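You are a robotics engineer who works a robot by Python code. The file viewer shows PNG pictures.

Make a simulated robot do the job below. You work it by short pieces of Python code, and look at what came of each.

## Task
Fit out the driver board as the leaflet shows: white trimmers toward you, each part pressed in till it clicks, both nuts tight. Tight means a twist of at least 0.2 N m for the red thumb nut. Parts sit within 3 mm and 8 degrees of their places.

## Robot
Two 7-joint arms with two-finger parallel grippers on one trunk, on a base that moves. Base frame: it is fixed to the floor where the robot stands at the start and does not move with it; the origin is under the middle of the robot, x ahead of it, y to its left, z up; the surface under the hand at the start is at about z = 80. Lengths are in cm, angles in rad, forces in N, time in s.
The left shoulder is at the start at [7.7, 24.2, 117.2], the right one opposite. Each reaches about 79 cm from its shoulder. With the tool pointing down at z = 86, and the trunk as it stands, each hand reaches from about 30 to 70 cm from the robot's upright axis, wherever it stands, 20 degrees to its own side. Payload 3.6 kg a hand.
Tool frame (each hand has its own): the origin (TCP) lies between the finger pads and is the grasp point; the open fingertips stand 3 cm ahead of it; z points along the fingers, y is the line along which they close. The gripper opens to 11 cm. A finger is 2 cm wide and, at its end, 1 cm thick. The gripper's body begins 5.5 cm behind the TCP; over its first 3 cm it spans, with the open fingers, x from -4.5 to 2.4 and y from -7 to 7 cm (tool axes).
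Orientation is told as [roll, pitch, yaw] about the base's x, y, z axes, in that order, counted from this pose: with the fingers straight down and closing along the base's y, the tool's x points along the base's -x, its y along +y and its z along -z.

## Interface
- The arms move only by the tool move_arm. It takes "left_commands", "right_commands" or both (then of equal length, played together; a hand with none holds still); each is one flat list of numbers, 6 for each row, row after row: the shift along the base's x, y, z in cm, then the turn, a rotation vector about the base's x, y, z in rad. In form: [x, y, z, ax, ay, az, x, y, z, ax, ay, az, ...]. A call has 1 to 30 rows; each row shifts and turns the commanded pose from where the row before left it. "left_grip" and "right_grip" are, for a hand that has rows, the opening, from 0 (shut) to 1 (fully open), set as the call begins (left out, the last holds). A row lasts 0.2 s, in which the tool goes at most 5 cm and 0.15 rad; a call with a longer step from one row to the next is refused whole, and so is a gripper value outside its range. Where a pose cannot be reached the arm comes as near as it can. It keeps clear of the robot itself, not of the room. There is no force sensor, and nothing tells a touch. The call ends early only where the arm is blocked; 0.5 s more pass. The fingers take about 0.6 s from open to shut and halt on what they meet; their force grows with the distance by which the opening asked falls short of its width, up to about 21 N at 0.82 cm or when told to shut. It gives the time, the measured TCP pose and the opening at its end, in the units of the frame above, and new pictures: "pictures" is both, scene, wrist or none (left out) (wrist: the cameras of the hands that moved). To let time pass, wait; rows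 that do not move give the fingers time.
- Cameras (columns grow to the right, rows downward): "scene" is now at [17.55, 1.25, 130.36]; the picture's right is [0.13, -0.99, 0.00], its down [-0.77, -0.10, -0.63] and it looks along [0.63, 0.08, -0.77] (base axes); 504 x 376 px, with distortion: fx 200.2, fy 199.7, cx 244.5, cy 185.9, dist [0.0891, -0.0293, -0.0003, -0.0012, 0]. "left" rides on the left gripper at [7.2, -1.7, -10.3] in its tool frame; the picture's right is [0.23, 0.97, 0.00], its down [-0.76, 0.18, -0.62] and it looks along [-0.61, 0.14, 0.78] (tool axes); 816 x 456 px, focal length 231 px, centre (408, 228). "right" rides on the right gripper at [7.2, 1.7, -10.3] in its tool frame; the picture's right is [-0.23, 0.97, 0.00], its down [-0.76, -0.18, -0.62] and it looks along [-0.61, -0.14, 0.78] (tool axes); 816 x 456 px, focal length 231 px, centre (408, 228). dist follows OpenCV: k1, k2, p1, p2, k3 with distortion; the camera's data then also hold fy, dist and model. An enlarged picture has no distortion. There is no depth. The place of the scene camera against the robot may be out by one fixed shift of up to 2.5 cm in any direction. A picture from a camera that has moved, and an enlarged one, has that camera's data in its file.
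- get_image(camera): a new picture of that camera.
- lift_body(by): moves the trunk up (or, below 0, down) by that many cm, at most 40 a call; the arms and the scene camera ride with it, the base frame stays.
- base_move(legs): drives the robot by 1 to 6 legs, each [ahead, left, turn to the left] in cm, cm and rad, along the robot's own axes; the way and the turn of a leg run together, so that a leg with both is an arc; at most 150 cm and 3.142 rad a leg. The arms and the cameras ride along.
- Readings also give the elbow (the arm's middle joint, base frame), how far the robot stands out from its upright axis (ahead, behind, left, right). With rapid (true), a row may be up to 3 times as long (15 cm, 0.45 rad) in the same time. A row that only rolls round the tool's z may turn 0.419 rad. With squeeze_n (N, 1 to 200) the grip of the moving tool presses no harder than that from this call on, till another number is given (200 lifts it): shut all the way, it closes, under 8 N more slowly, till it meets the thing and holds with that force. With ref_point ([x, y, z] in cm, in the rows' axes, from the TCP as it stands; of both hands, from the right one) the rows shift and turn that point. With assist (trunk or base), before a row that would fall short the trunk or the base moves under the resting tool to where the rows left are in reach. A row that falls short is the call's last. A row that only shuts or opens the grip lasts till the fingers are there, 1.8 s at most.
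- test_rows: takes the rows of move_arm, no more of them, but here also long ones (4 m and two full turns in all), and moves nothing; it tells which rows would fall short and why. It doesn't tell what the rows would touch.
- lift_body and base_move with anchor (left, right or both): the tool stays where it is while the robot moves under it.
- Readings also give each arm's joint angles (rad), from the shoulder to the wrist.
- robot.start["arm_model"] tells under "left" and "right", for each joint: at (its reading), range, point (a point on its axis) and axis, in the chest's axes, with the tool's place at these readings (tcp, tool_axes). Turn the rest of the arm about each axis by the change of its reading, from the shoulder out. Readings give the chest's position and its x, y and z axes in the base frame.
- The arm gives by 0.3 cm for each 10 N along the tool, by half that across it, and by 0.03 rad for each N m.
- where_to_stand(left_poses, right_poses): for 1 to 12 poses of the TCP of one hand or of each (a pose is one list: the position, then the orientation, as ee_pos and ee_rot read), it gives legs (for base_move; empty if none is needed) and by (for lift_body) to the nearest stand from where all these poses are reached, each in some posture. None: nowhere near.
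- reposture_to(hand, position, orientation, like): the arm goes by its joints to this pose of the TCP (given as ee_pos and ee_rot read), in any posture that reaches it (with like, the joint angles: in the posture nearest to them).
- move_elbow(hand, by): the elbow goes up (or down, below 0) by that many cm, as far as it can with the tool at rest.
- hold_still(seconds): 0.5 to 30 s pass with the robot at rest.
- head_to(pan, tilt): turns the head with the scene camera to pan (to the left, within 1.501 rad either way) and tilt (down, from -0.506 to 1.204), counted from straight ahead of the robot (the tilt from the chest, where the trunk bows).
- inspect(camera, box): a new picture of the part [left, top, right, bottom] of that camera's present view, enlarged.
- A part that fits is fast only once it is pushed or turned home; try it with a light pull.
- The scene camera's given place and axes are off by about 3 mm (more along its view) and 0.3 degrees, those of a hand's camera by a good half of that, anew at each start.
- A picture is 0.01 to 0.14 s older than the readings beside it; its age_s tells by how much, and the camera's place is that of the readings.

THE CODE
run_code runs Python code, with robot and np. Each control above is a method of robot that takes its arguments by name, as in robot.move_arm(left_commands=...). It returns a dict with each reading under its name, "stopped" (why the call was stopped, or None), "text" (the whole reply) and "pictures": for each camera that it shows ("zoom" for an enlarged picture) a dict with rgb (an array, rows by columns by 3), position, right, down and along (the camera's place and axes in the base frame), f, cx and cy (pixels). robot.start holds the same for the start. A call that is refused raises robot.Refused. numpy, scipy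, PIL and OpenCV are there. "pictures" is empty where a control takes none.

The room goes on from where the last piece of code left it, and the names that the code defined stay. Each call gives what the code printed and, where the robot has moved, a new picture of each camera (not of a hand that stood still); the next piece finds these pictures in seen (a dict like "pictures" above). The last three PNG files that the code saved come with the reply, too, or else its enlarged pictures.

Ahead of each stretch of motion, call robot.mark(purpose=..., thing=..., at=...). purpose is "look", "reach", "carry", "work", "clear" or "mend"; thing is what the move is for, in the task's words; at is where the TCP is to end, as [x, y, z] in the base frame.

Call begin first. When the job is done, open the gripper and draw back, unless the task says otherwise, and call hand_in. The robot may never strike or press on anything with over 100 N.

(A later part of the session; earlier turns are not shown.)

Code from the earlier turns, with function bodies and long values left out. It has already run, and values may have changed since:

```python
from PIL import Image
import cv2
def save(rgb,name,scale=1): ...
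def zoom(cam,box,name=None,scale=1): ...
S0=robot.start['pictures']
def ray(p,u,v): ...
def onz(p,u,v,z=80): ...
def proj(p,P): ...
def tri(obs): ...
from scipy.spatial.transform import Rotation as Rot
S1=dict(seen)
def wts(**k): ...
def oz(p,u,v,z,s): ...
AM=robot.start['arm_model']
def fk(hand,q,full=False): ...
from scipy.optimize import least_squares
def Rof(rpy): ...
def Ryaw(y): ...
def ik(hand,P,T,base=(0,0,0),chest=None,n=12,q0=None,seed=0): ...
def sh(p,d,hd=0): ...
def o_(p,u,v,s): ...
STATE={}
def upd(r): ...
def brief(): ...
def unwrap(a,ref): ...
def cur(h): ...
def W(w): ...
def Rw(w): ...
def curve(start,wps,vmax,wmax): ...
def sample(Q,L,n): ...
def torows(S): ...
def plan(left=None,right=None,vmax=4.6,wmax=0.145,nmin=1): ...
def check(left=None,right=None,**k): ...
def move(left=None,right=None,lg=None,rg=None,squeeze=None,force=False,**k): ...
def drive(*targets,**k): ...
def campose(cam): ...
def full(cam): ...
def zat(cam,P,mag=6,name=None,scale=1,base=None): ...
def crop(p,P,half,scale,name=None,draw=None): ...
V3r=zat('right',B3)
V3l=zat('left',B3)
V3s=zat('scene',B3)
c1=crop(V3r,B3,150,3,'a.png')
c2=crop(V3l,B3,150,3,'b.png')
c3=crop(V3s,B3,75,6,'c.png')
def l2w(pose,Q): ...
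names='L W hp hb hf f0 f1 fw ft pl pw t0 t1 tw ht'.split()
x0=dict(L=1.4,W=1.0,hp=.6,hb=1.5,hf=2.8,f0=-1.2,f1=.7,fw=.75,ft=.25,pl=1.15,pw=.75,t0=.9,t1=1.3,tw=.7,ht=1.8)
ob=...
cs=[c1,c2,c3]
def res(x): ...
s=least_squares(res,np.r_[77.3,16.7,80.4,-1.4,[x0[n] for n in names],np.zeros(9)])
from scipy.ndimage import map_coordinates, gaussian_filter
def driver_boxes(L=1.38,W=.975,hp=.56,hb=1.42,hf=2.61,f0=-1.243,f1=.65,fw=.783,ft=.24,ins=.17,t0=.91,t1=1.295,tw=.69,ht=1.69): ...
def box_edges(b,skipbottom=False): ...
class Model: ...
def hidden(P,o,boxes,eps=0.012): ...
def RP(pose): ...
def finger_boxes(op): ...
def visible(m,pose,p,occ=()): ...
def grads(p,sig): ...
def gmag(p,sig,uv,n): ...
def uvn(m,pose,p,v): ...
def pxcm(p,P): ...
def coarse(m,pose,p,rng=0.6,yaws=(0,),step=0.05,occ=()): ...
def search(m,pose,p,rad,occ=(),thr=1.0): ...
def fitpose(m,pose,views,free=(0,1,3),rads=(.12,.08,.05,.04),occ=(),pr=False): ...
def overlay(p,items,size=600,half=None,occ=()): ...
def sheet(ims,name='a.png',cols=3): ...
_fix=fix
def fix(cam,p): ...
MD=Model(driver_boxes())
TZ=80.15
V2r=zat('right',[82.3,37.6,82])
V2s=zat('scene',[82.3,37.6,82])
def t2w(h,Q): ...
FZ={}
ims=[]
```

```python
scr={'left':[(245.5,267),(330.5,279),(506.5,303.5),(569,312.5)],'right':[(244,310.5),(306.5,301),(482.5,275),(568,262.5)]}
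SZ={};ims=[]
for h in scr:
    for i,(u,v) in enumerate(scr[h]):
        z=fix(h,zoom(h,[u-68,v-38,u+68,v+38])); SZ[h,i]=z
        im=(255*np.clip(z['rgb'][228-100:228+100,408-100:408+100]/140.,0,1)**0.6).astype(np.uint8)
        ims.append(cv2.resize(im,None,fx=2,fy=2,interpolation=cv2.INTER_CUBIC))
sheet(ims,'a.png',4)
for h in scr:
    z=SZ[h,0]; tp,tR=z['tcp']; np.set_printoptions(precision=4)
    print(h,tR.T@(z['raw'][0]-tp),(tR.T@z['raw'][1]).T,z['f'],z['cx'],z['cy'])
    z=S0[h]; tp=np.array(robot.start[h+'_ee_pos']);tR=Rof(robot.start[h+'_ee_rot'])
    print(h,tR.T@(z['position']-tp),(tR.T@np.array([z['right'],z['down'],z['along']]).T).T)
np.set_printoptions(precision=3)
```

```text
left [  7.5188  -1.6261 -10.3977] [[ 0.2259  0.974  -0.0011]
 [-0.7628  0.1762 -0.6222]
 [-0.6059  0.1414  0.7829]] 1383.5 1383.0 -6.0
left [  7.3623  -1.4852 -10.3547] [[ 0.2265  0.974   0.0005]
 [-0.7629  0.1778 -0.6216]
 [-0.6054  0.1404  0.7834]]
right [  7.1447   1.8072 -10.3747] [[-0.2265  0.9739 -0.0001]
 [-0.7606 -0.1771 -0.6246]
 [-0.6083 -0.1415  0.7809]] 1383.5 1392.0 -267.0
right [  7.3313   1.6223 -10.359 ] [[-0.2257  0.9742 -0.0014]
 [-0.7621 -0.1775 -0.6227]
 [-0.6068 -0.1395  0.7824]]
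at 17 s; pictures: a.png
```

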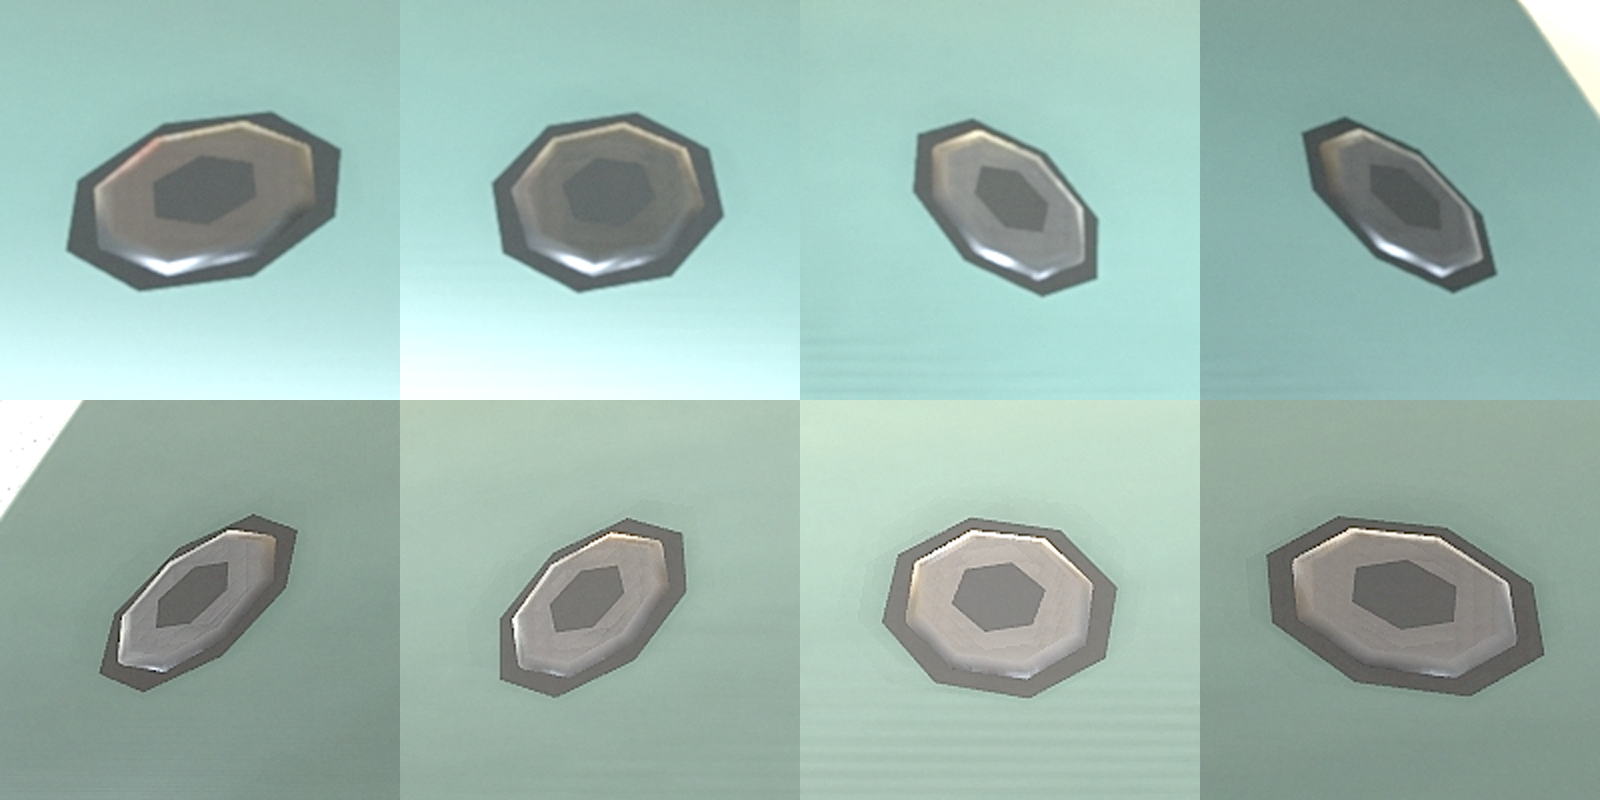

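```python
def nrm(z,u,v): return np.array([(u-z['cx'])/z['f'],(v-z['cy'])/z['f']])
hexes={'left':[(205,190),(209,190),(211,199),(204,198)],'right':[(193,197),(187,198),(198,197),(204,194)]}
GOBS=[]
for h in hexes:
    for i,(u,v) in enumerate(hexes[h]):
        GOBS.append((h,['(xs,-y2,zs)','(xs,-y1,zs)','(xs,y1,zs)','(xs,y2,zs)'][i],nrm(SZ[h,i],308+(u+.5)/2-.5,128+(v+.5)/2-.5),0.0007))
ff={('left',-1):dict(F1=(502,175),F2=(440,158),F3=(91,397)),('left',1):dict(F1=(398,167),F2=(456,177),F3=(762,524),F4=(286,462)),
    ('right',-1):dict(F1=(455,198),F2=(392,208),F3=(79,561),F4=(567,487)),('right',1):dict(F1=(323,211),F2=(386,194),F3=(733,430))}
ex=dict(F1='(a,{s}*({o}+d1),zt)',F4='(-a,{s}*({o}+d1),zt)',F2='(a2,{s}*({o}+d2),zt)',F3='(a3,{s}*({o}+d3),z3)')
for (h,sg),d in ff.items():
    c=crop(FZ[h,sg,5],t2w(h,[0,sg*2.9,2.2])[0],200,2)
    for k,(u,v) in d.items(): GOBS.append((h,ex[k].format(s=sg,o=2.5),nrm(c,u,v),0.0012 if k!='F4' else 0.002))
ims=[]
for h,pts in dict(left=[(317,161),(495,199)],right=[(322,197),(498,157)]).items():
    for u,v in pts:
        im=(255*(S0[h]['rgb'][v-12:v+38,u-25:u+25]/255.)**.6).astype(np.uint8); ims.append(cv2.resize(im,None,fx=8,fy=8,interpolation=cv2.INTER_CUBIC))
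sheet(ims,'a.png',4)
NOM={'left':(np.array([7.3,-1.6,-10.35]),Rot.from_matrix(np.array([[.2265,.974,0],[-.7620,.1772,-.6226],[-.6065,.141,.7825]]).T).as_matrix()),
     'right':(np.array([7.25,1.7,-10.35]),Rot.from_matrix(np.array([[-.2265,.974,0],[-.7620,-.1772,-.6226],[-.6065,-.141,.7825]]).T).as_matrix())}
gn='xs y1 y2 zs a d1 zt a2 d2 a3 d3 z3'.split(); g0=[2.2,2.6,4.2,-6.3,.95,.1,2.97,1,.42,1,1.5,1]
def mounts(x): return {h:(NOM[h][0]+x[6*i:6*i+3],Rot.from_rotvec(x[6*i+3:6*i+6]).as_matrix()@NOM[h][1]) for i,h in enumerate(('left','right'))}
def gres(x):
    M=mounts(x); d=dict(zip(gn,x[12:24])); out=[]
    for h,e,n,sd in GOBS:
        q=M[h][1].T@(np.array(eval(e,{},d))-M[h][0]); out+=list((q[:2]/q[2]-n)/sd)
    return np.r_[out,x[:12]/np.tile([.2,.2,.2,.003,.003,.003],2),(d['zt']-2.97)/.04,(d['a']-.95)/.05,(d['a2']-1)/.05,(d['a3']-1)/.1,(d['d1']-.1)/.03]
s=least_squares(gres,np.r_[np.zeros(12),g0]); XG=s.x
print(s.x[:12],dict(zip(gn,s.x[12:].round(3).tolist())),np.round(s.fun,1))
print(np.sqrt(np.diag(np.linalg.inv(s.jac.T@s.jac)))[:12])
```

```text
[ 0.145 -0.047  0.035 -0.001  0.002 -0.001  0.09   0.012  0.029  0.    -0.002  0.004] {'xs': 2.38, 'y1': 2.505, 'y2': 4.566, 'zs': -6.431, 'a': 0.974, 'd1': 0.089, 'zt': 2.967, 'a2': 0.993, 'd2': 0.417, 'a3': 0.992, 'd3': 1.453, 'z3': 0.068} [-0.  -0.4 -0.2  0.7 -0.3  0.1  0.3 -0.3 -0.4 -0.6  0.4  0.7  0.3 -0.2 -0.5 -0.   1.   0.   0.6  0.   1.  -0.  -1.1 -0.3 -0.9 -0.5  0.   0.6 -0.6
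 -1.  -1.7  0.3 -0.4  0.2  0.  -0.4 -0.5  0.8  0.8  0.2  1.   0.1  1.  -0.1  0.7 -0.2  0.2 -0.5  0.8 -0.3  0.5  0.1  0.1  0.1 -0.5  1.3 -0.1  0.5
 -0.1 -0.1 -0.4]
[0.061 0.021 0.099 0.001 0.002 0.001 0.06  0.022 0.099 0.001 0.002 0.001]
at 17 s; pictures: a.png
```

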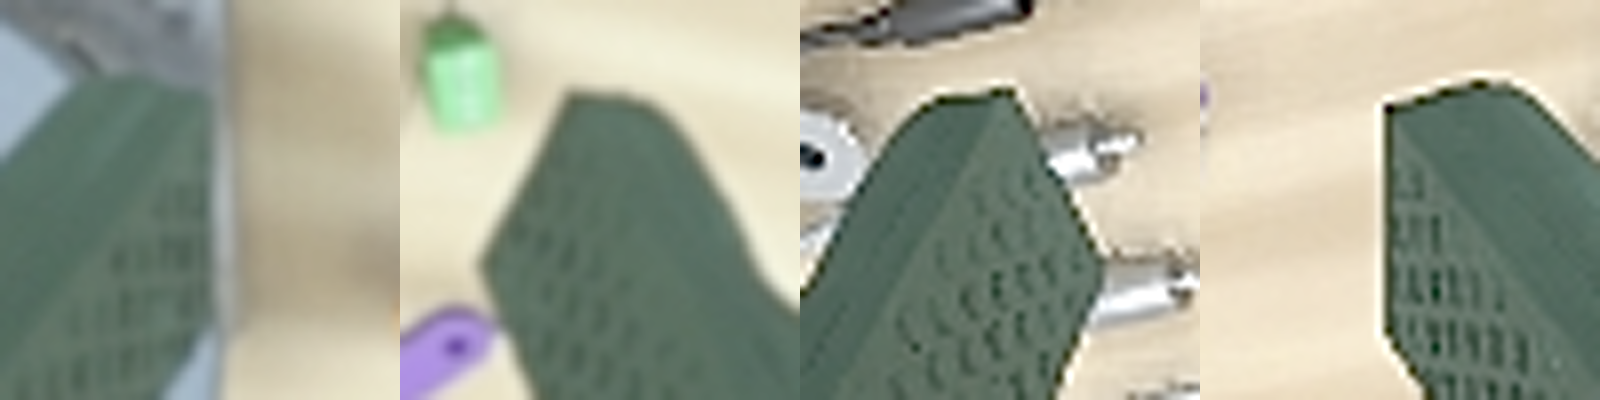

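```python
GOBS=[(h,e,n+0.5/1383.5,sd) for h,e,n,sd in GOBS]
for h,sg,k,u,v in [('left',-1,'F1',318.06,160.7),('left',-1,'F4',318.06,189.6),('left',1,'F1',490.56,198.06),('left',1,'F4',479.56,219.7),('right',-1,'F1',323.06,195.56),('right',-1,'F4',334.7,217.7),('right',1,'F1',495.56,157.56),('right',1,'F4',495.56,186.56)]:
    GOBS.append((h,ex[k].format(s=sg,o=5.497),nrm(S0[h],u+.5,v+.5),0.002))
s=least_squares(gres,XG); XG=s.x
print(s.x[:12],dict(zip(gn,s.x[12:].round(3).tolist())),np.round(s.fun,1))
print(np.sqrt(np.diag(np.linalg.inv(s.jac.T@s.jac)))[:12])
MOUNT=mounts(XG)
def remount(p):
    if p['cam']=='scene': return p
    tp,tR=p['tcp']; c,Rc=MOUNT[p['cam']]; Rm=tR@Rc
    p['position']=tp+tR@c; p['right'],p['down'],p['along']=Rm.T; return p
def fix(cam,p):
    p=_fix(cam,p); p['cx']-=.5; p['cy']-=.5
    if cam!='scene': p['op']=STATE[cam+'_opening']; remount(p)
    return p
V3r=zat('right',[78.3,16.8,81.5]); V3l=zat('left',[78.3,16.8,81.5]); V2r=zat('right',[82.6,38.1,81.5])
for p in (V3r,V3l): fitpose(MD,coarse(MD,[78.37,16.82,TZ,-1.32],p),[p],pr=True)
fitpose(MD,[78.3,16.8,TZ,-1.32],[V3r,V3l],free=(0,1,2,3),rads=(.2,.12,.08,.05,.04),pr=True)
fitpose(MD,coarse(MD,[82.6,38.15,TZ,-1.12],V2r),[V2r],pr=True)
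```

```text
[ 0.145 -0.045  0.04  -0.001  0.003 -0.     0.093  0.01   0.037  0.    -0.002  0.004] {'xs': 2.382, 'y1': 2.504, 'y2': 4.564, 'zs': -6.426, 'a': 0.97, 'd1': 0.089, 'zt': 2.967, 'a2': 0.996, 'd2': 0.416, 'a3': 0.993, 'd3': 1.452, 'z3': 0.073} [ 0.1 -0.4 -0.3  0.7 -0.3  0.1  0.5 -0.3 -0.3 -0.8  0.5  0.6  0.3 -0.1 -0.5  0.1  0.9  0.6  0.5  0.2  1.   0.2 -1.2  0.2 -0.9 -0.4 -0.   0.7 -0.6
 -1.  -1.7  0.5 -0.6  0.  -0.1 -0.6 -0.6  0.6  0.8  0.4  0.9 -0.1  0.9 -0.2  0.3 -0.2  0.8 -1.8  0.7 -1.8 -1.6  0.8 -1.  -0.2  0.5  1.5  0.4  0.5
  0.3 -0.8  0.7 -0.2  0.2 -0.4  1.  -0.1  0.5  0.   0.2  0.1 -0.5  1.4 -0.1  0.4 -0.1 -0.1 -0.4]
[0.039 0.018 0.061 0.001 0.002 0.001 0.038 0.019 0.061 0.001 0.002 0.001]
  fit [78.487, 16.856, 80.15, -1.32, 0.0, 0.0] n 651 med px 0.43
  fit [78.545, 16.922, 80.15, -1.319, 0.0, 0.0] n 615 med px 0.57
  fit [78.257, 16.802, 80.112, -1.326, 0.0, 0.0] n 755 med px 0.75
  fit [82.968, 38.165, 80.15, -1.119, 0.0, 0.0] n 575 med px 0.51
at 17 s; pictures: 094_zoom.png, 096_zoom.png, 098_zoom.png
```

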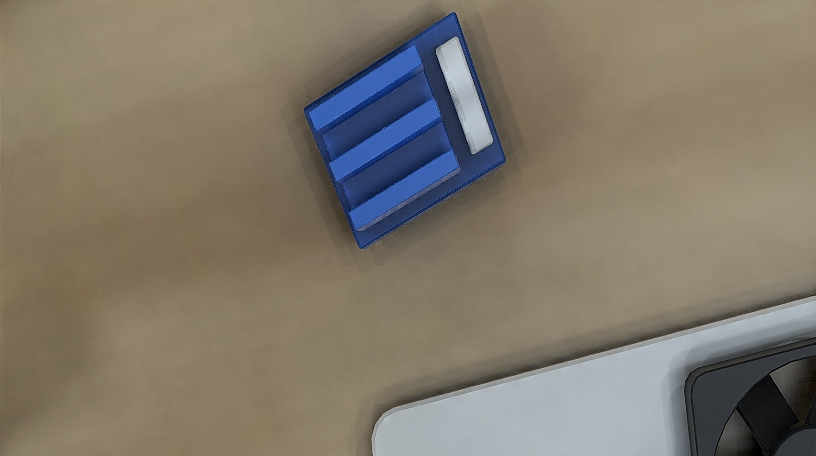

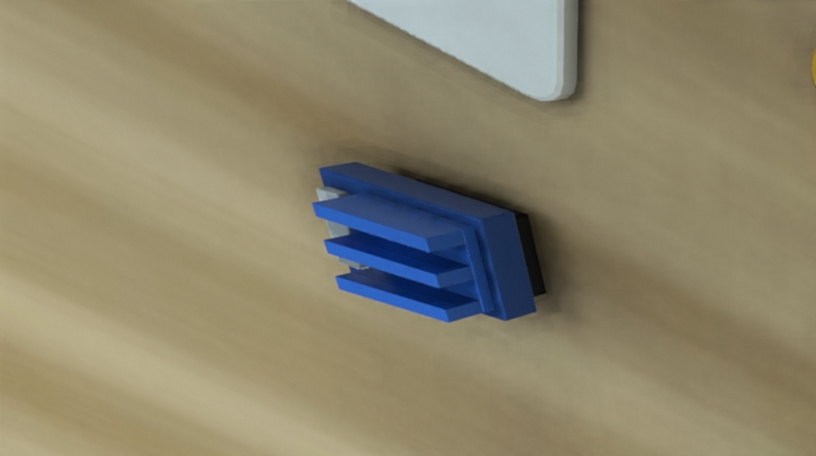

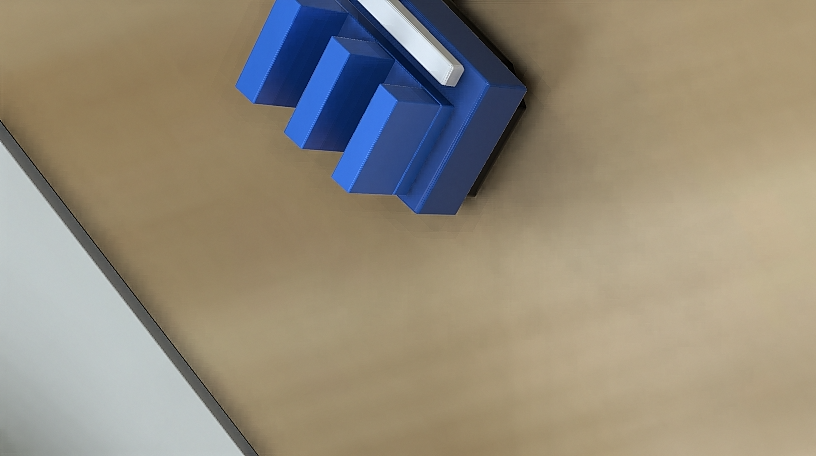

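```python
Fr=full('right');Fl=full('left');Fs=full('scene')
print('leaf corner',tri([(Fr,189.5,133.5),(Fl,394.5,177.5),(Fs,144.5,184)]))
o,d=ray(Fr,0,92); 
# edge line: intersect the two planes through the edge in right and scene pictures
def plane(p,a,b):
    o,d1=ray(p,*a);_,d2=ray(p,*b);n=np.cross(d1,d2);return n/np.linalg.norm(n),o
n1,o1=plane(Fl,(394.5,177.5),(355,238)); 
for uv in ((144.5,184),(133,116),(122,48.5)):
    o,d=ray(Fs,*uv); print(o+d*((o1-o)@n1)/(d@n1))
print('foot back corner',onz(Fs,165,141,80.4),'table back',onz(Fs,250,136.5,TZ))
M=MOUNT['left']
for uv in ((174.5,300),(228,240),(576,293),(618,351)):
    d=M[1]@np.array([(uv[0]+.5-408)/230.6,(uv[1]+.5-228)/230.6,1]); print(M[0]+d*(2.38-M[0][0])/d[0])
PB2=np.array([82.97,38.17,TZ,-1.119]); PB3=np.array([78.5,16.88,TZ,-1.32])
check(left=[(76,38.4,97,.45),(82.6,38.17,89.5,.452),(82.97,38.17,84.3,.452)],right=[(76,16.9,96,3.36),(78.5,16.88,89.5,3.392),(78.5,16.88,84.3,3.392)])
save(Fs['rgb'],'a.png',2)
```

```text
leaf corner (array([72.462, 46.547, 80.015]), [0.199, 0.41, 0.552])
[70.428 45.711 82.167]
[72.551 42.036 99.46 ]
[ 74.292  39.841 109.822]
foot back corner [90.618 46.301 80.4  ] table back [93.778 18.743 80.15 ]
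[ 2.38  -5.355 -7.523]
[ 2.38  -5.381 -5.678]
[ 2.38   5.341 -5.622]
[ 2.38   5.428 -7.482]
check 8 rows: left hand would fall short: row 4, 5, 6 (row 4: joint 2 at its end (1 is at the shoulder); short by 3.0 cm and 0.0 rad; another posture of the arm reaches the last pose; with assist the robot looks for a place from which the rows are in reach)
at 17 s; pictures: scene, a.png
```

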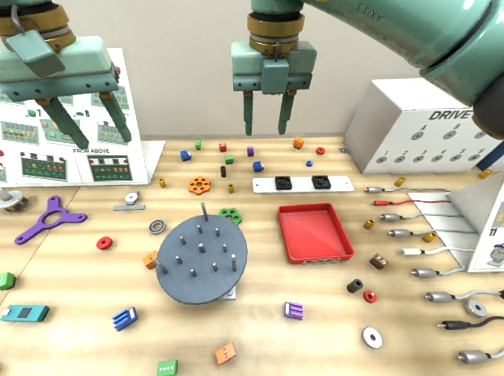

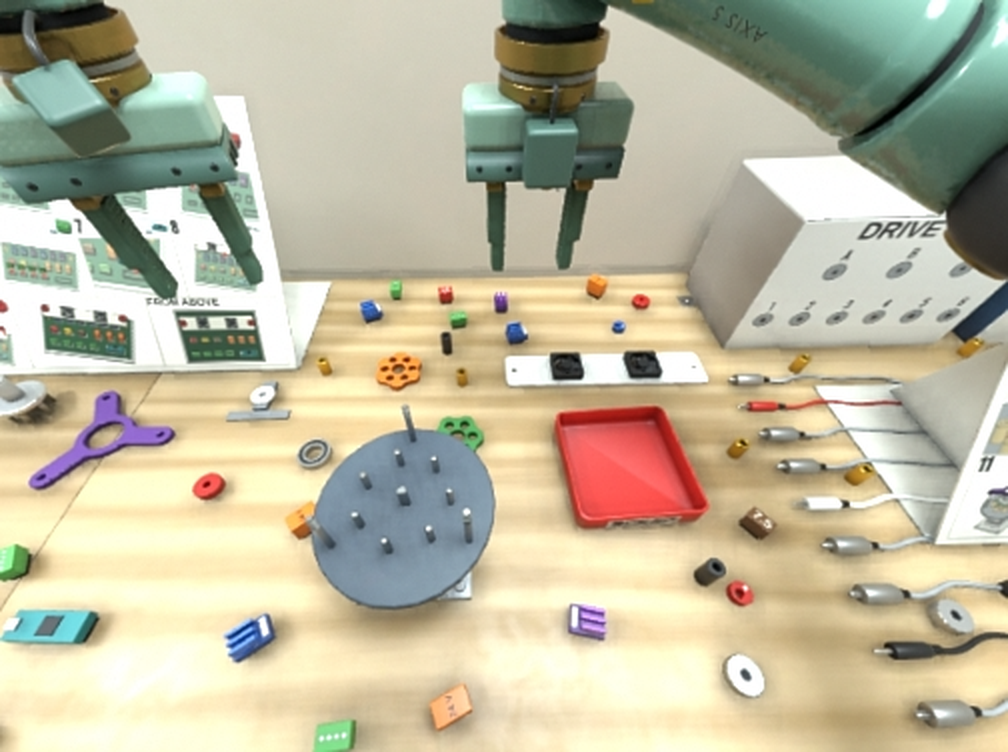

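```python
def chestT(): return np.array(STATE['chest axes']).T,np.array(STATE['chest position'])
def ikn(h,w,q0,wt=0.02):
    Cc,c=chestT(); w=W(w); Pl=Cc.T@(w[:3]-c); Tl=Cc.T@Rw(w); rg=np.array(AM[h]['range']); q0=np.clip(q0,rg[:,0]+.01,rg[:,1]-.01)
    def f(q):
        p,t=fk(h,q); return np.r_[p-Pl,20*Rot.from_matrix(t@Tl.T).as_rotvec(),wt*(q-q0)]
    s=least_squares(f,q0,bounds=(rg[:,0],rg[:,1])); return s.x,np.linalg.norm(s.fun[:6])
def show_joint_path(h,qa,qb,n=9):
    Cc,c=chestT()
    for t in np.linspace(0,1,n):
        p,T,pts,_=fk(h,qa+(qb-qa)*t,True); T=Cc@T
        print('%.2f'%t,'tcp',(Cc@p+c).round(1),'z',T[:,2].round(2),'elb',(Cc@pts[3]+c).round(1),'wr',(Cc@pts[5]+c).round(1))
print(onz(Fs,122,48.5,106.5))
qa=np.array(STATE['left_joint angles'])
for w in [(70,38,102,.45),(64,43,106,.45)]:
    q,e=ikn('left',w,[2.2,.5,-1.7,1.3,2.5,-1.6,1.8]); print(w,q,e); show_joint_path('left',qa,q)
q,e=ikn('left',(82.97,38.17,84,.452),[2.0,.2,-1.7,.6,2.2,-1.6,2.2]); print(q,e)
```

```text
[ 86.051  45.762 106.5  ]
(70, 38, 102, 0.45) [ 2.367  0.601 -1.91   1.553  2.61  -1.897  1.934] 1.0604268384861627e-05
0.00 tcp [ 64.   42.9 102.9] z [ 0.  0. -1.] elb [ 42.1  61.4 126.2] wr [ 64.   42.9 121.9]
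0.12 tcp [ 63.   55.8 106.5] z [ 0.12 -0.05 -0.99] elb [ 33.7  67.2 125.3] wr [ 60.7  56.8 125.4]
0.25 tcp [ 59.9  64.1 105.2] z [ 0.19 -0.19 -0.96] elb [ 27.7  71.4 120.1] wr [ 56.3  67.8 123.5]
0.38 tcp [ 58.9  66.2 100.5] z [ 0.22 -0.38 -0.9 ] elb [ 26.2  73.8 112.9] wr [ 54.7  73.4 117.6]
0.50 tcp [61.1 62.4 96. ] z [ 0.18 -0.55 -0.82] elb [ 29.3  74.1 106.5] wr [ 57.8  72.8 111.5]
0.62 tcp [64.7 54.7 94.3] z [ 0.06 -0.63 -0.77] elb [ 35.8  72.4 103.6] wr [ 63.6  66.6 109.1]
0.75 tcp [67.4 46.2 95.4] z [-0.07 -0.57 -0.82] elb [ 43.   68.9 105.4] wr [ 68.7  56.9 111. ]
0.88 tcp [68.8 40.  97.9] z [-0.11 -0.34 -0.93] elb [ 48.2  64.1 111.4] wr [ 70.8  46.5 115.7]
1.00 tcp [ 70.  38. 102.] z [-0. -0. -1.] elb [ 49.5  58.4 120.1] wr [ 70.  38. 121.]
(64, 43, 106, 0.45) [ 2.55   0.806 -1.947  1.773  2.733 -2.007  2.006] 1.814721460805044e-05
0.00 tcp [ 64.   42.9 102.9] z [ 0.  0. -1.] elb [ 42.1  61.4 126.2] wr [ 64.   42.9 121.9]
0.12 tcp [ 62.2  55.  107. ] z [ 0.11 -0.03 -0.99] elb [ 33.5  66.7 126. ] wr [ 60.2  55.6 125.9]
0.25 tcp [ 58.6  62.7 106.6] z [ 0.17 -0.16 -0.97] elb [ 27.   70.8 121.6] wr [ 55.3  65.7 125.1]
0.38 tcp [ 56.9  64.9 103.2] z [ 0.2  -0.34 -0.92] elb [ 24.7  73.3 115. ] wr [ 53.1  71.3 120.6]
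0.50 tcp [58.2 61.8 99.7] z [ 0.17 -0.5  -0.85] elb [ 27.   74.3 109. ] wr [ 55.   71.4 115.8]
0.62 tcp [60.8 55.6 98.7] z [ 0.07 -0.58 -0.81] elb [ 32.6  73.5 106.2] wr [ 59.5  66.6 114.1]
0.75 tcp [62.8 48.8 99.9] z [-0.04 -0.52 -0.85] elb [ 38.9  71.3 107.8] wr [ 63.6  58.7 116.1]
0.88 tcp [ 63.6  44.  102.3] z [-0.08 -0.32 -0.95] elb [ 43.4  67.9 113.5] wr [ 65.1  50.  120.3]
1.00 tcp [ 64.  43. 106.] z [-0. -0. -1.] elb [ 44.   63.7 121.7] wr [ 64.  43. 125.]
[ 1.806  0.281 -1.684  0.765  2.185 -1.766  1.481] 1.9847432048315352e-05
at 17 s; pictures: none, as the robot has not moved
```

```python
q,e=ikn('left',(68,39,104,.45),[2.3,.6,-1.8,1.6,2.6,-1.9,1.9]); print(q,e); show_joint_path('left',qa,q,5)
robot.mark(purpose='reach',thing='blue driver beside the leaflet',at=[68,39,104])
try:
    r=upd(robot.reposture_to(hand='left',position=[68,39,104],orientation=[0,0,.45],like=q.tolist())); print(r['text'][-300:]); brief()
except robot.Refused as e: print('refused',e)
```

```text
[ 2.4    0.66  -1.866  1.622  2.659 -1.976  2.004] 4.722630904727381e-06
0.00 tcp [ 64.   42.9 102.9] z [ 0.  0. -1.] elb [ 42.1  61.4 126.2] wr [ 64.   42.9 121.9]
0.25 tcp [ 59.5  63.5 105.8] z [ 0.19 -0.18 -0.97] elb [ 27.6  71.2 120.6] wr [ 56.   66.9 124.2]
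0.50 tcp [60.2 62.2 97.7] z [ 0.17 -0.53 -0.83] elb [ 28.7  74.2 107.3] wr [ 56.9  72.4 113.4]
0.75 tcp [65.9 47.1 97.4] z [-0.06 -0.55 -0.83] elb [ 41.8  69.7 106. ] wr [ 67.1  57.6 113.3]
1.00 tcp [ 68.  39. 104.] z [-0. -0. -1.] elb [ 48.2  60.  120.5] wr [ 68.  39. 123.]
32, -7.35, 111.62]
trunk travel left (down, up): [-19.0, 57.3]
robot x, y, heading: [14.15, 18.72, 0.002]
stands out: [65.1, 30.0, 48.5, 33.4]
chest position: [23.65, 18.82, 107.8]
chest axes: [[0.9649, 0.0001, -0.2625], [-0.0001, 1.0, -0.0002], [0.2625, 0.0002, 0.9649]]
head pan, tilt: [0.0, 0.852]
t 21.6 base [14.15, 18.72, 0.002] chest [23.65, 18.82, 107.8] pitch 0.266 out [65.1, 30.0, 48.5, 33.4]
  left [68.13, 39.01, 104.04] [-0.001, 0.001, 0.447] open 5.01 q [2.4, 0.661, -1.871, 1.623, 2.656, -1.97, 1.995] elb [48.21, 60.19, 120.48]
  right [69.11, 16.89, 101.91] [-0.001, 0.001, -3.089] open 4.98 q [1.944, 0.155, -1.269, 1.332, 2.548, -2.449, -1.051] elb [56.32, -7.35, 111.62]
at 22 s; pictures: scene, left
```

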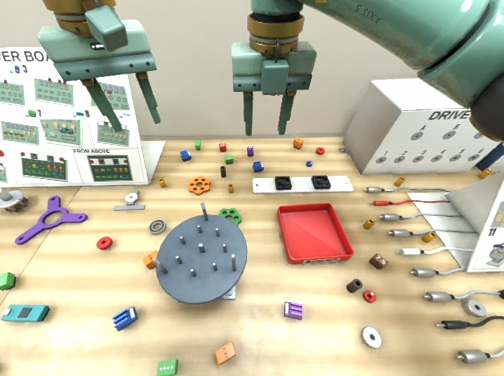

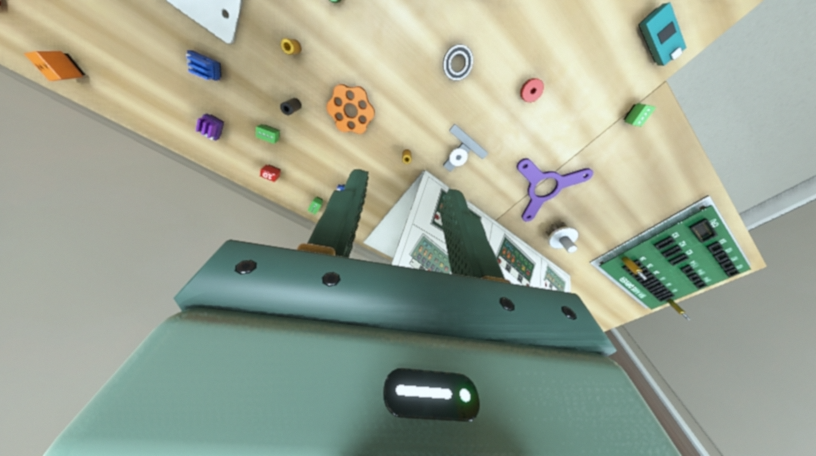

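```python
robot.mark(purpose='reach',thing='blue drivers',at=[82.97,38.17,87.5])
r=move(left=[(77,37.9,97,.45),(82.9,38.1,87.5,.452)],right=[(76,16.9,96,3.36),(78.5,16.88,87.5,3.392)],vmax=3.5)
brief()
Vl=zat('left',PB2[:3]+[0,0,1.3],5); Vr=zat('right',PB3[:3]+[0,0,1.3],5)
pl=fitpose(MD,coarse(MD,PB2,Vl),[Vl],pr=True); pr_=fitpose(MD,coarse(MD,PB3,Vr),[Vr],pr=True)
fitpose(MD,pl,[Vl],free=(0,1,2,3),pr=True);fitpose(MD,pr_,[Vr],free=(0,1,2,3),pr=True)
sheet([overlay(Vl,[(MD,pl)]),overlay(Vr,[(MD,pr_)])])
```

```text
check 8 rows: every row is in reach
t 23.7 base [14.14, 18.72, 0.002] chest [23.67, 18.8, 107.8] pitch 0.266 out [74.6, 30.0, 37.6, 30.2]
  left [82.72, 38.08, 87.44] [-0.003, 0.001, 0.451] open 5.01 q [1.908, 0.295, -1.794, 0.812, 2.311, -1.773, 1.503] elb [56.13, 49.32, 108.77]
  right [78.46, 16.82, 87.55] [0.001, -0.005, -2.891] open 4.98 q [1.609, -0.077, -1.014, 0.792, 1.808, -2.255, -1.841] elb [55.71, -0.51, 101.79]
  fit [83.586, 37.526, 80.15, -1.152, 0.0, 0.0] n 19 med px 0.30
  fit [78.37, 16.792, 80.15, -1.323, 0.0, 0.0] n 661 med px 0.50
  fit [82.933, 37.197, 81.501, -1.113, 0.0, 0.0] n 25 med px 0.26
  fit [78.381, 16.793, 80.172, -1.322, 0.0, 0.0] n 661 med px 0.50
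at 24 s; pictures: scene, right, left, a.png
```

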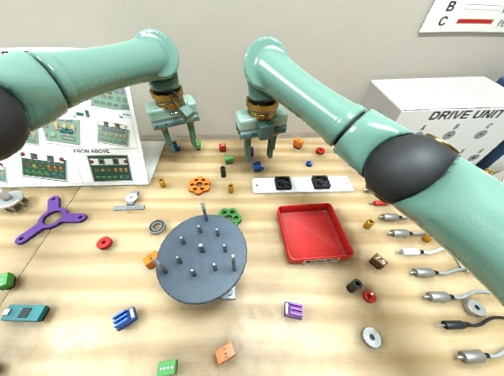

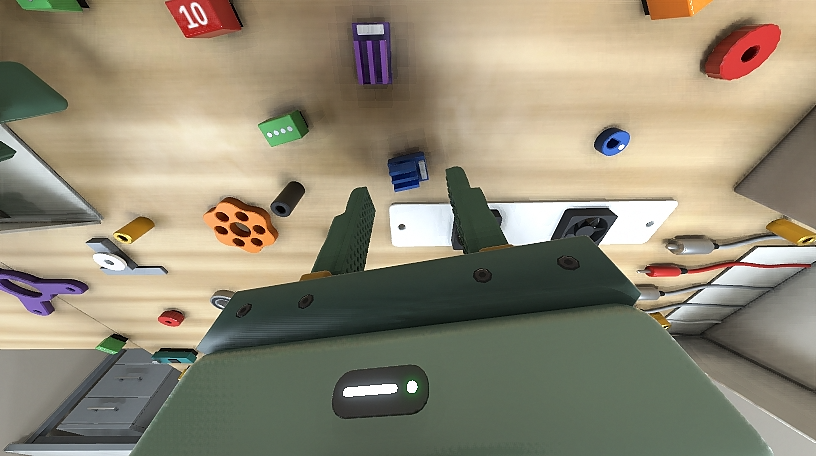

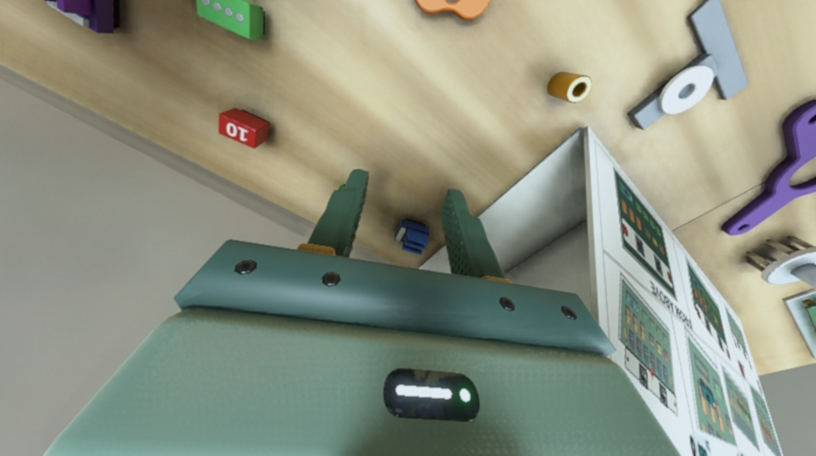

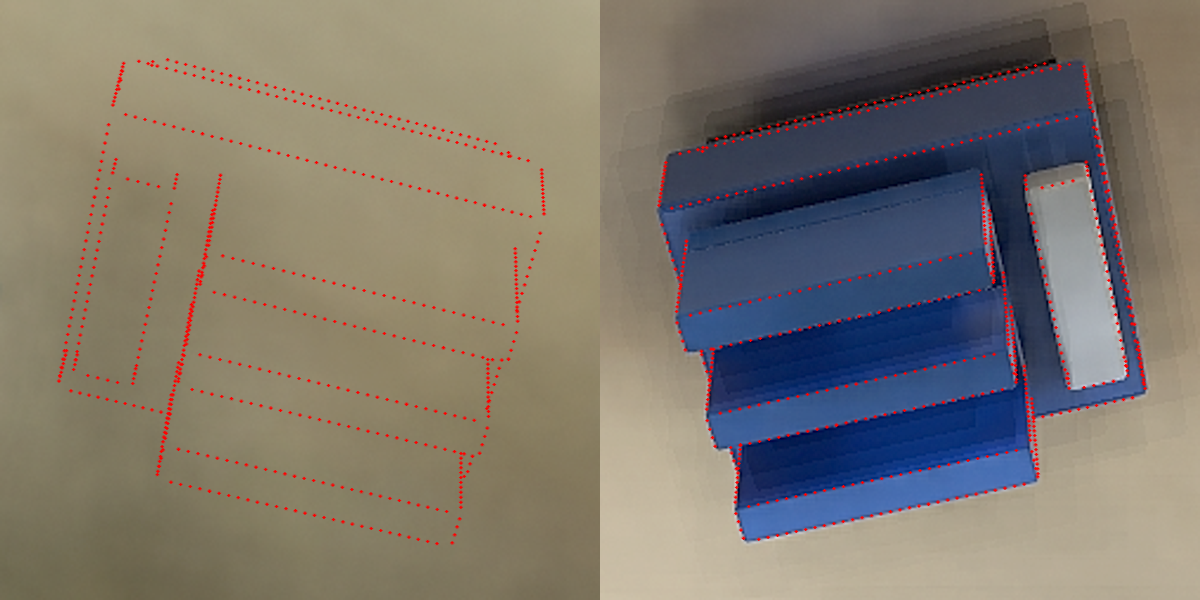

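```python
Fl=full('left');Fs=full('scene');Fr=full('right')
print(onz(Fl,412,235,81.5), proj(Fl,PB2[:3]+[0,0,1.3]), proj(Fl,[89,34,81]))
a=zat('left',onz(Fl,412,235,81.5),3,'a.png',1.3)
b=zat('scene',[85,38,82],5,'b.png',2.2)
print(r['text'])
```

```text
[87.143 42.316 81.5  ] [[405.079 176.172]] [[321.306 196.535]]
t: 23.7
left_ee_pos: [82.72, 38.08, 87.44]
left_ee_rot: [-0.003, 0.001, 0.451]
left_opening: 5.01
left_joint angles: [1.908, 0.295, -1.794, 0.812, 2.311, -1.773, 1.503]
left_elbow: [56.13, 49.32, 108.77]
right_ee_pos: [78.46, 16.82, 87.55]
right_ee_rot: [0.001, -0.005, -2.891]
right_opening: 4.98
right_joint angles: [1.609, -0.077, -1.014, 0.792, 1.808, -2.255, -1.841]
right_elbow: [55.71, -0.51, 101.79]
left joints allow a turn about the tool's z of: [4.712, -1.745]
right joints allow a turn about the tool's z of: [5.061, -1.047]
trunk travel left (down, up): [-19.0, 57.3]
robot x, y, heading: [14.14, 18.72, 0.002]
stands out: [74.6, 30.0, 37.6, 30.2]
chest position: [23.67, 18.8, 107.8]
chest axes: [[0.9649, 0.0001, -0.2626], [-0.0001, 1.0, 0.0], [0.2626, 0.0, 0.9649]]
head pan, tilt: [0.0, 0.852]
at 24 s; pictures: a.png, b.png
```

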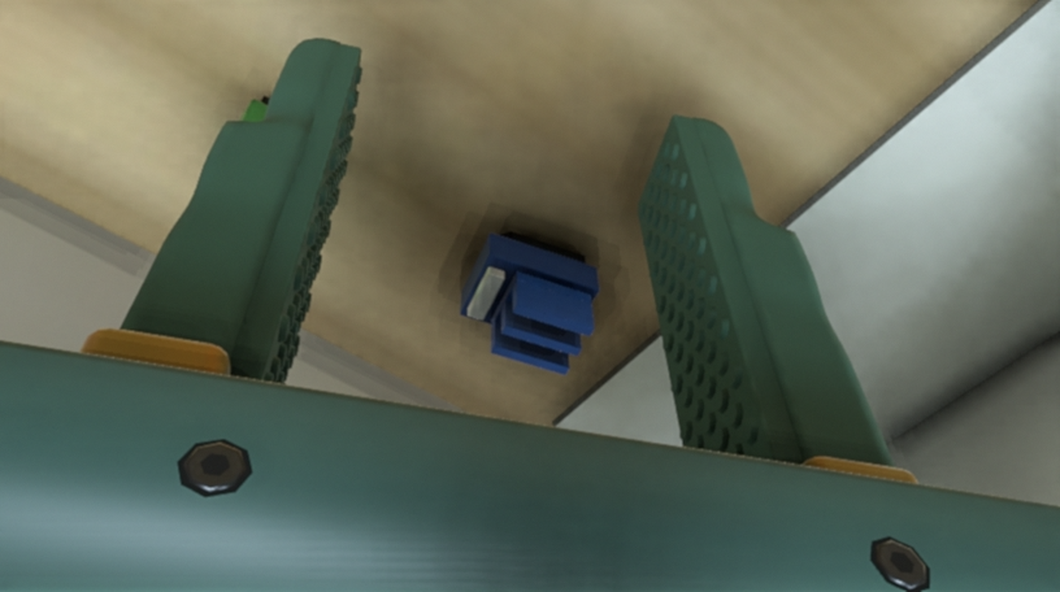

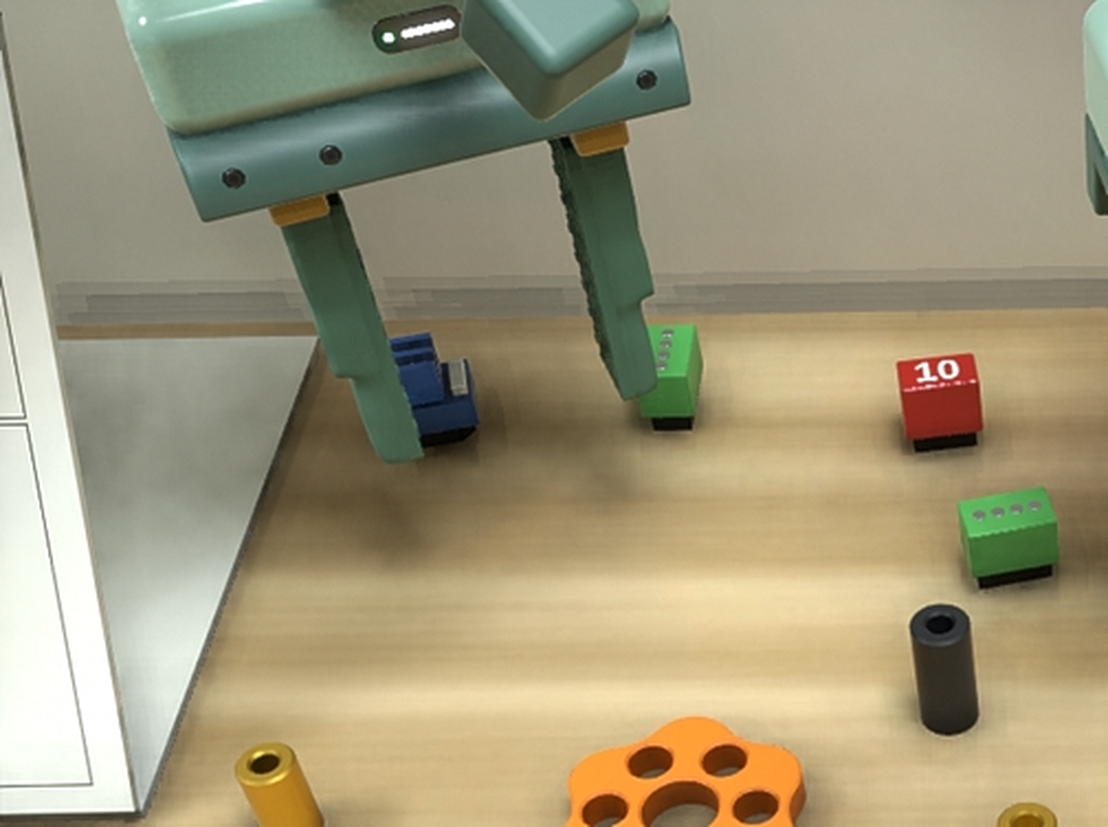

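```python
Vl=zat('left',[87.14,42.3,81.5],5)
pl=fitpose(MD,coarse(MD,[87.14,42.3,TZ,-1.12],Vl,0.8,np.arange(-.4,.41,.1)),[Vl],pr=True)
fitpose(MD,pl,[Vl],free=(0,1,2,3),pr=True)
sheet([overlay(Vl,[(MD,pl)],500)],'a.png')
Ws=fix('scene',zoom('scene',[100,20,290,162],'b.png',2.5))
Wl=fix('left',zoom('left',[400,100,816,456],'c.png',1.6))
```

```text
fit [87.264, 42.327, 80.15, -1.284, 0.0, 0.0] n 638 med px 0.61
  fit [87.225, 42.297, 80.207, -1.283, 0.0, 0.0] n 636 med px 0.71
at 24 s; pictures: a.png, b.png, c.png
```

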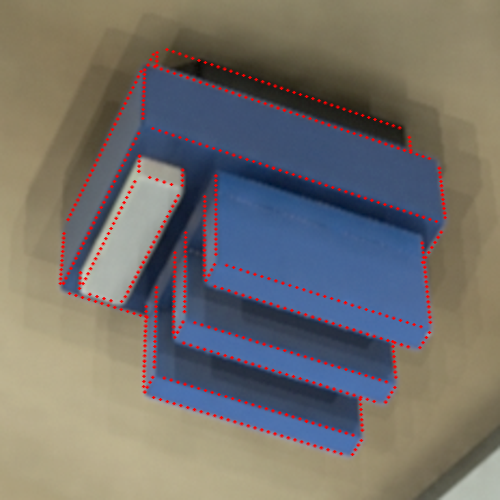

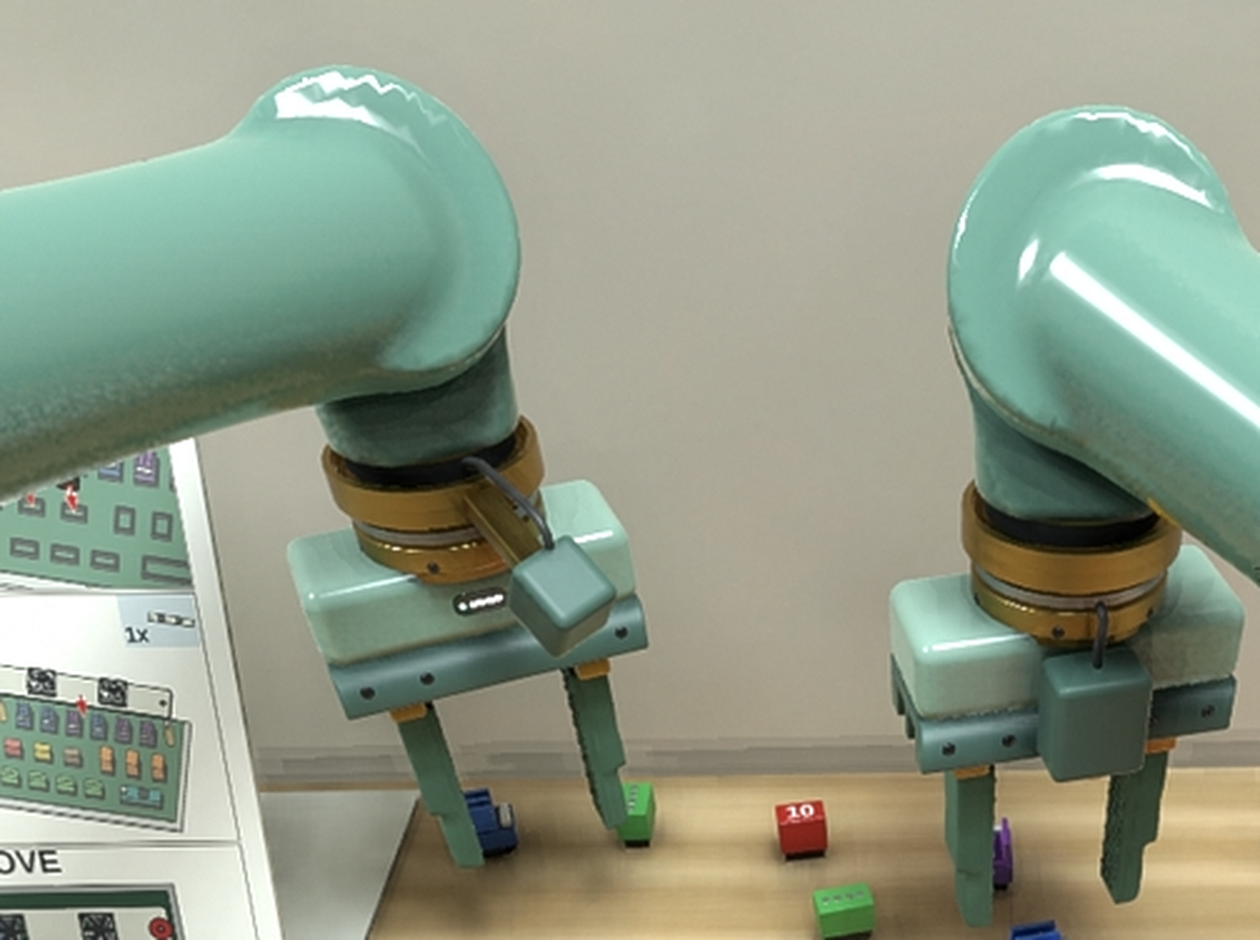

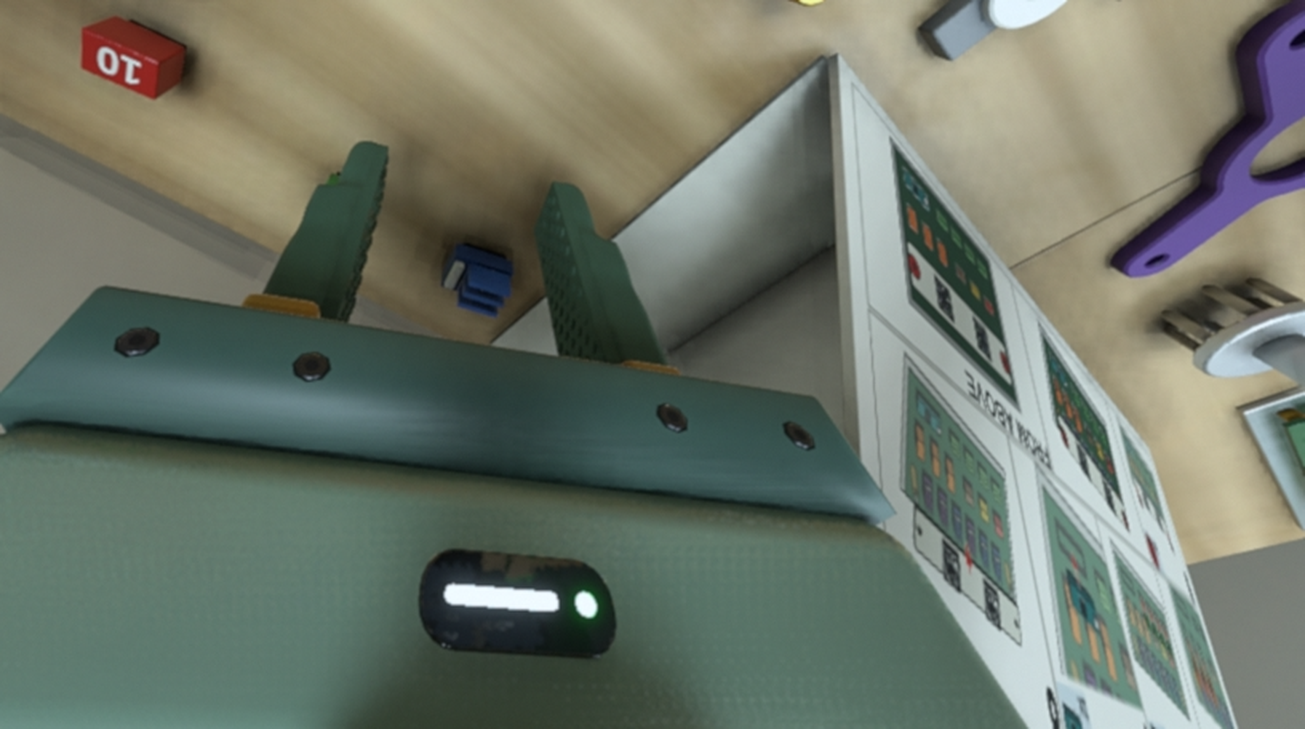

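```python
Pz=fix('scene',zoom('scene',[400,0,484,63],'a.png',1.5))
save(S1['scene']['rgb'][20:70,335:395],'b.png',10)
print('leaf corner',tri([o_(Wl,836,54,1.6),(Fs,144.5,184)]))
n1,o1=plane(Wl,(846/1.6,62/1.6),(868/1.6,440/1.6))
n2,o2=plane(Ws,(196/2.5,440/2.5),(278/2.5,930/2.5))
for z in(82,90,95,100,106.5):
    print(np.linalg.solve(np.array([n1,n2,[0,0,1]]),[n1@o1,n2@o2,z]))
print('foot edge',oz(Wl,826,58,80.4,1.6),oz(Wl,492,343,80.4,1.6),'table back',oz(Wl,0,113,TZ,1.6),oz(Wl,275,252,TZ,1.6))
```

```text
leaf corner (array([72.123, 46.706, 80.097]), [0.304, 0.304])
[72.788 46.012 82.   ]
[77.404 46.07  90.   ]
[80.289 46.106 95.   ]
[ 83.174  46.142 100.   ]
[ 86.925  46.189 106.5  ]
foot edge [72.51  45.987 80.4  ] [90.964 46.496 80.4  ] table back [93.171 23.713 80.15 ] [92.799 34.715 80.15 ]
at 24 s; pictures: a.png, b.png
```

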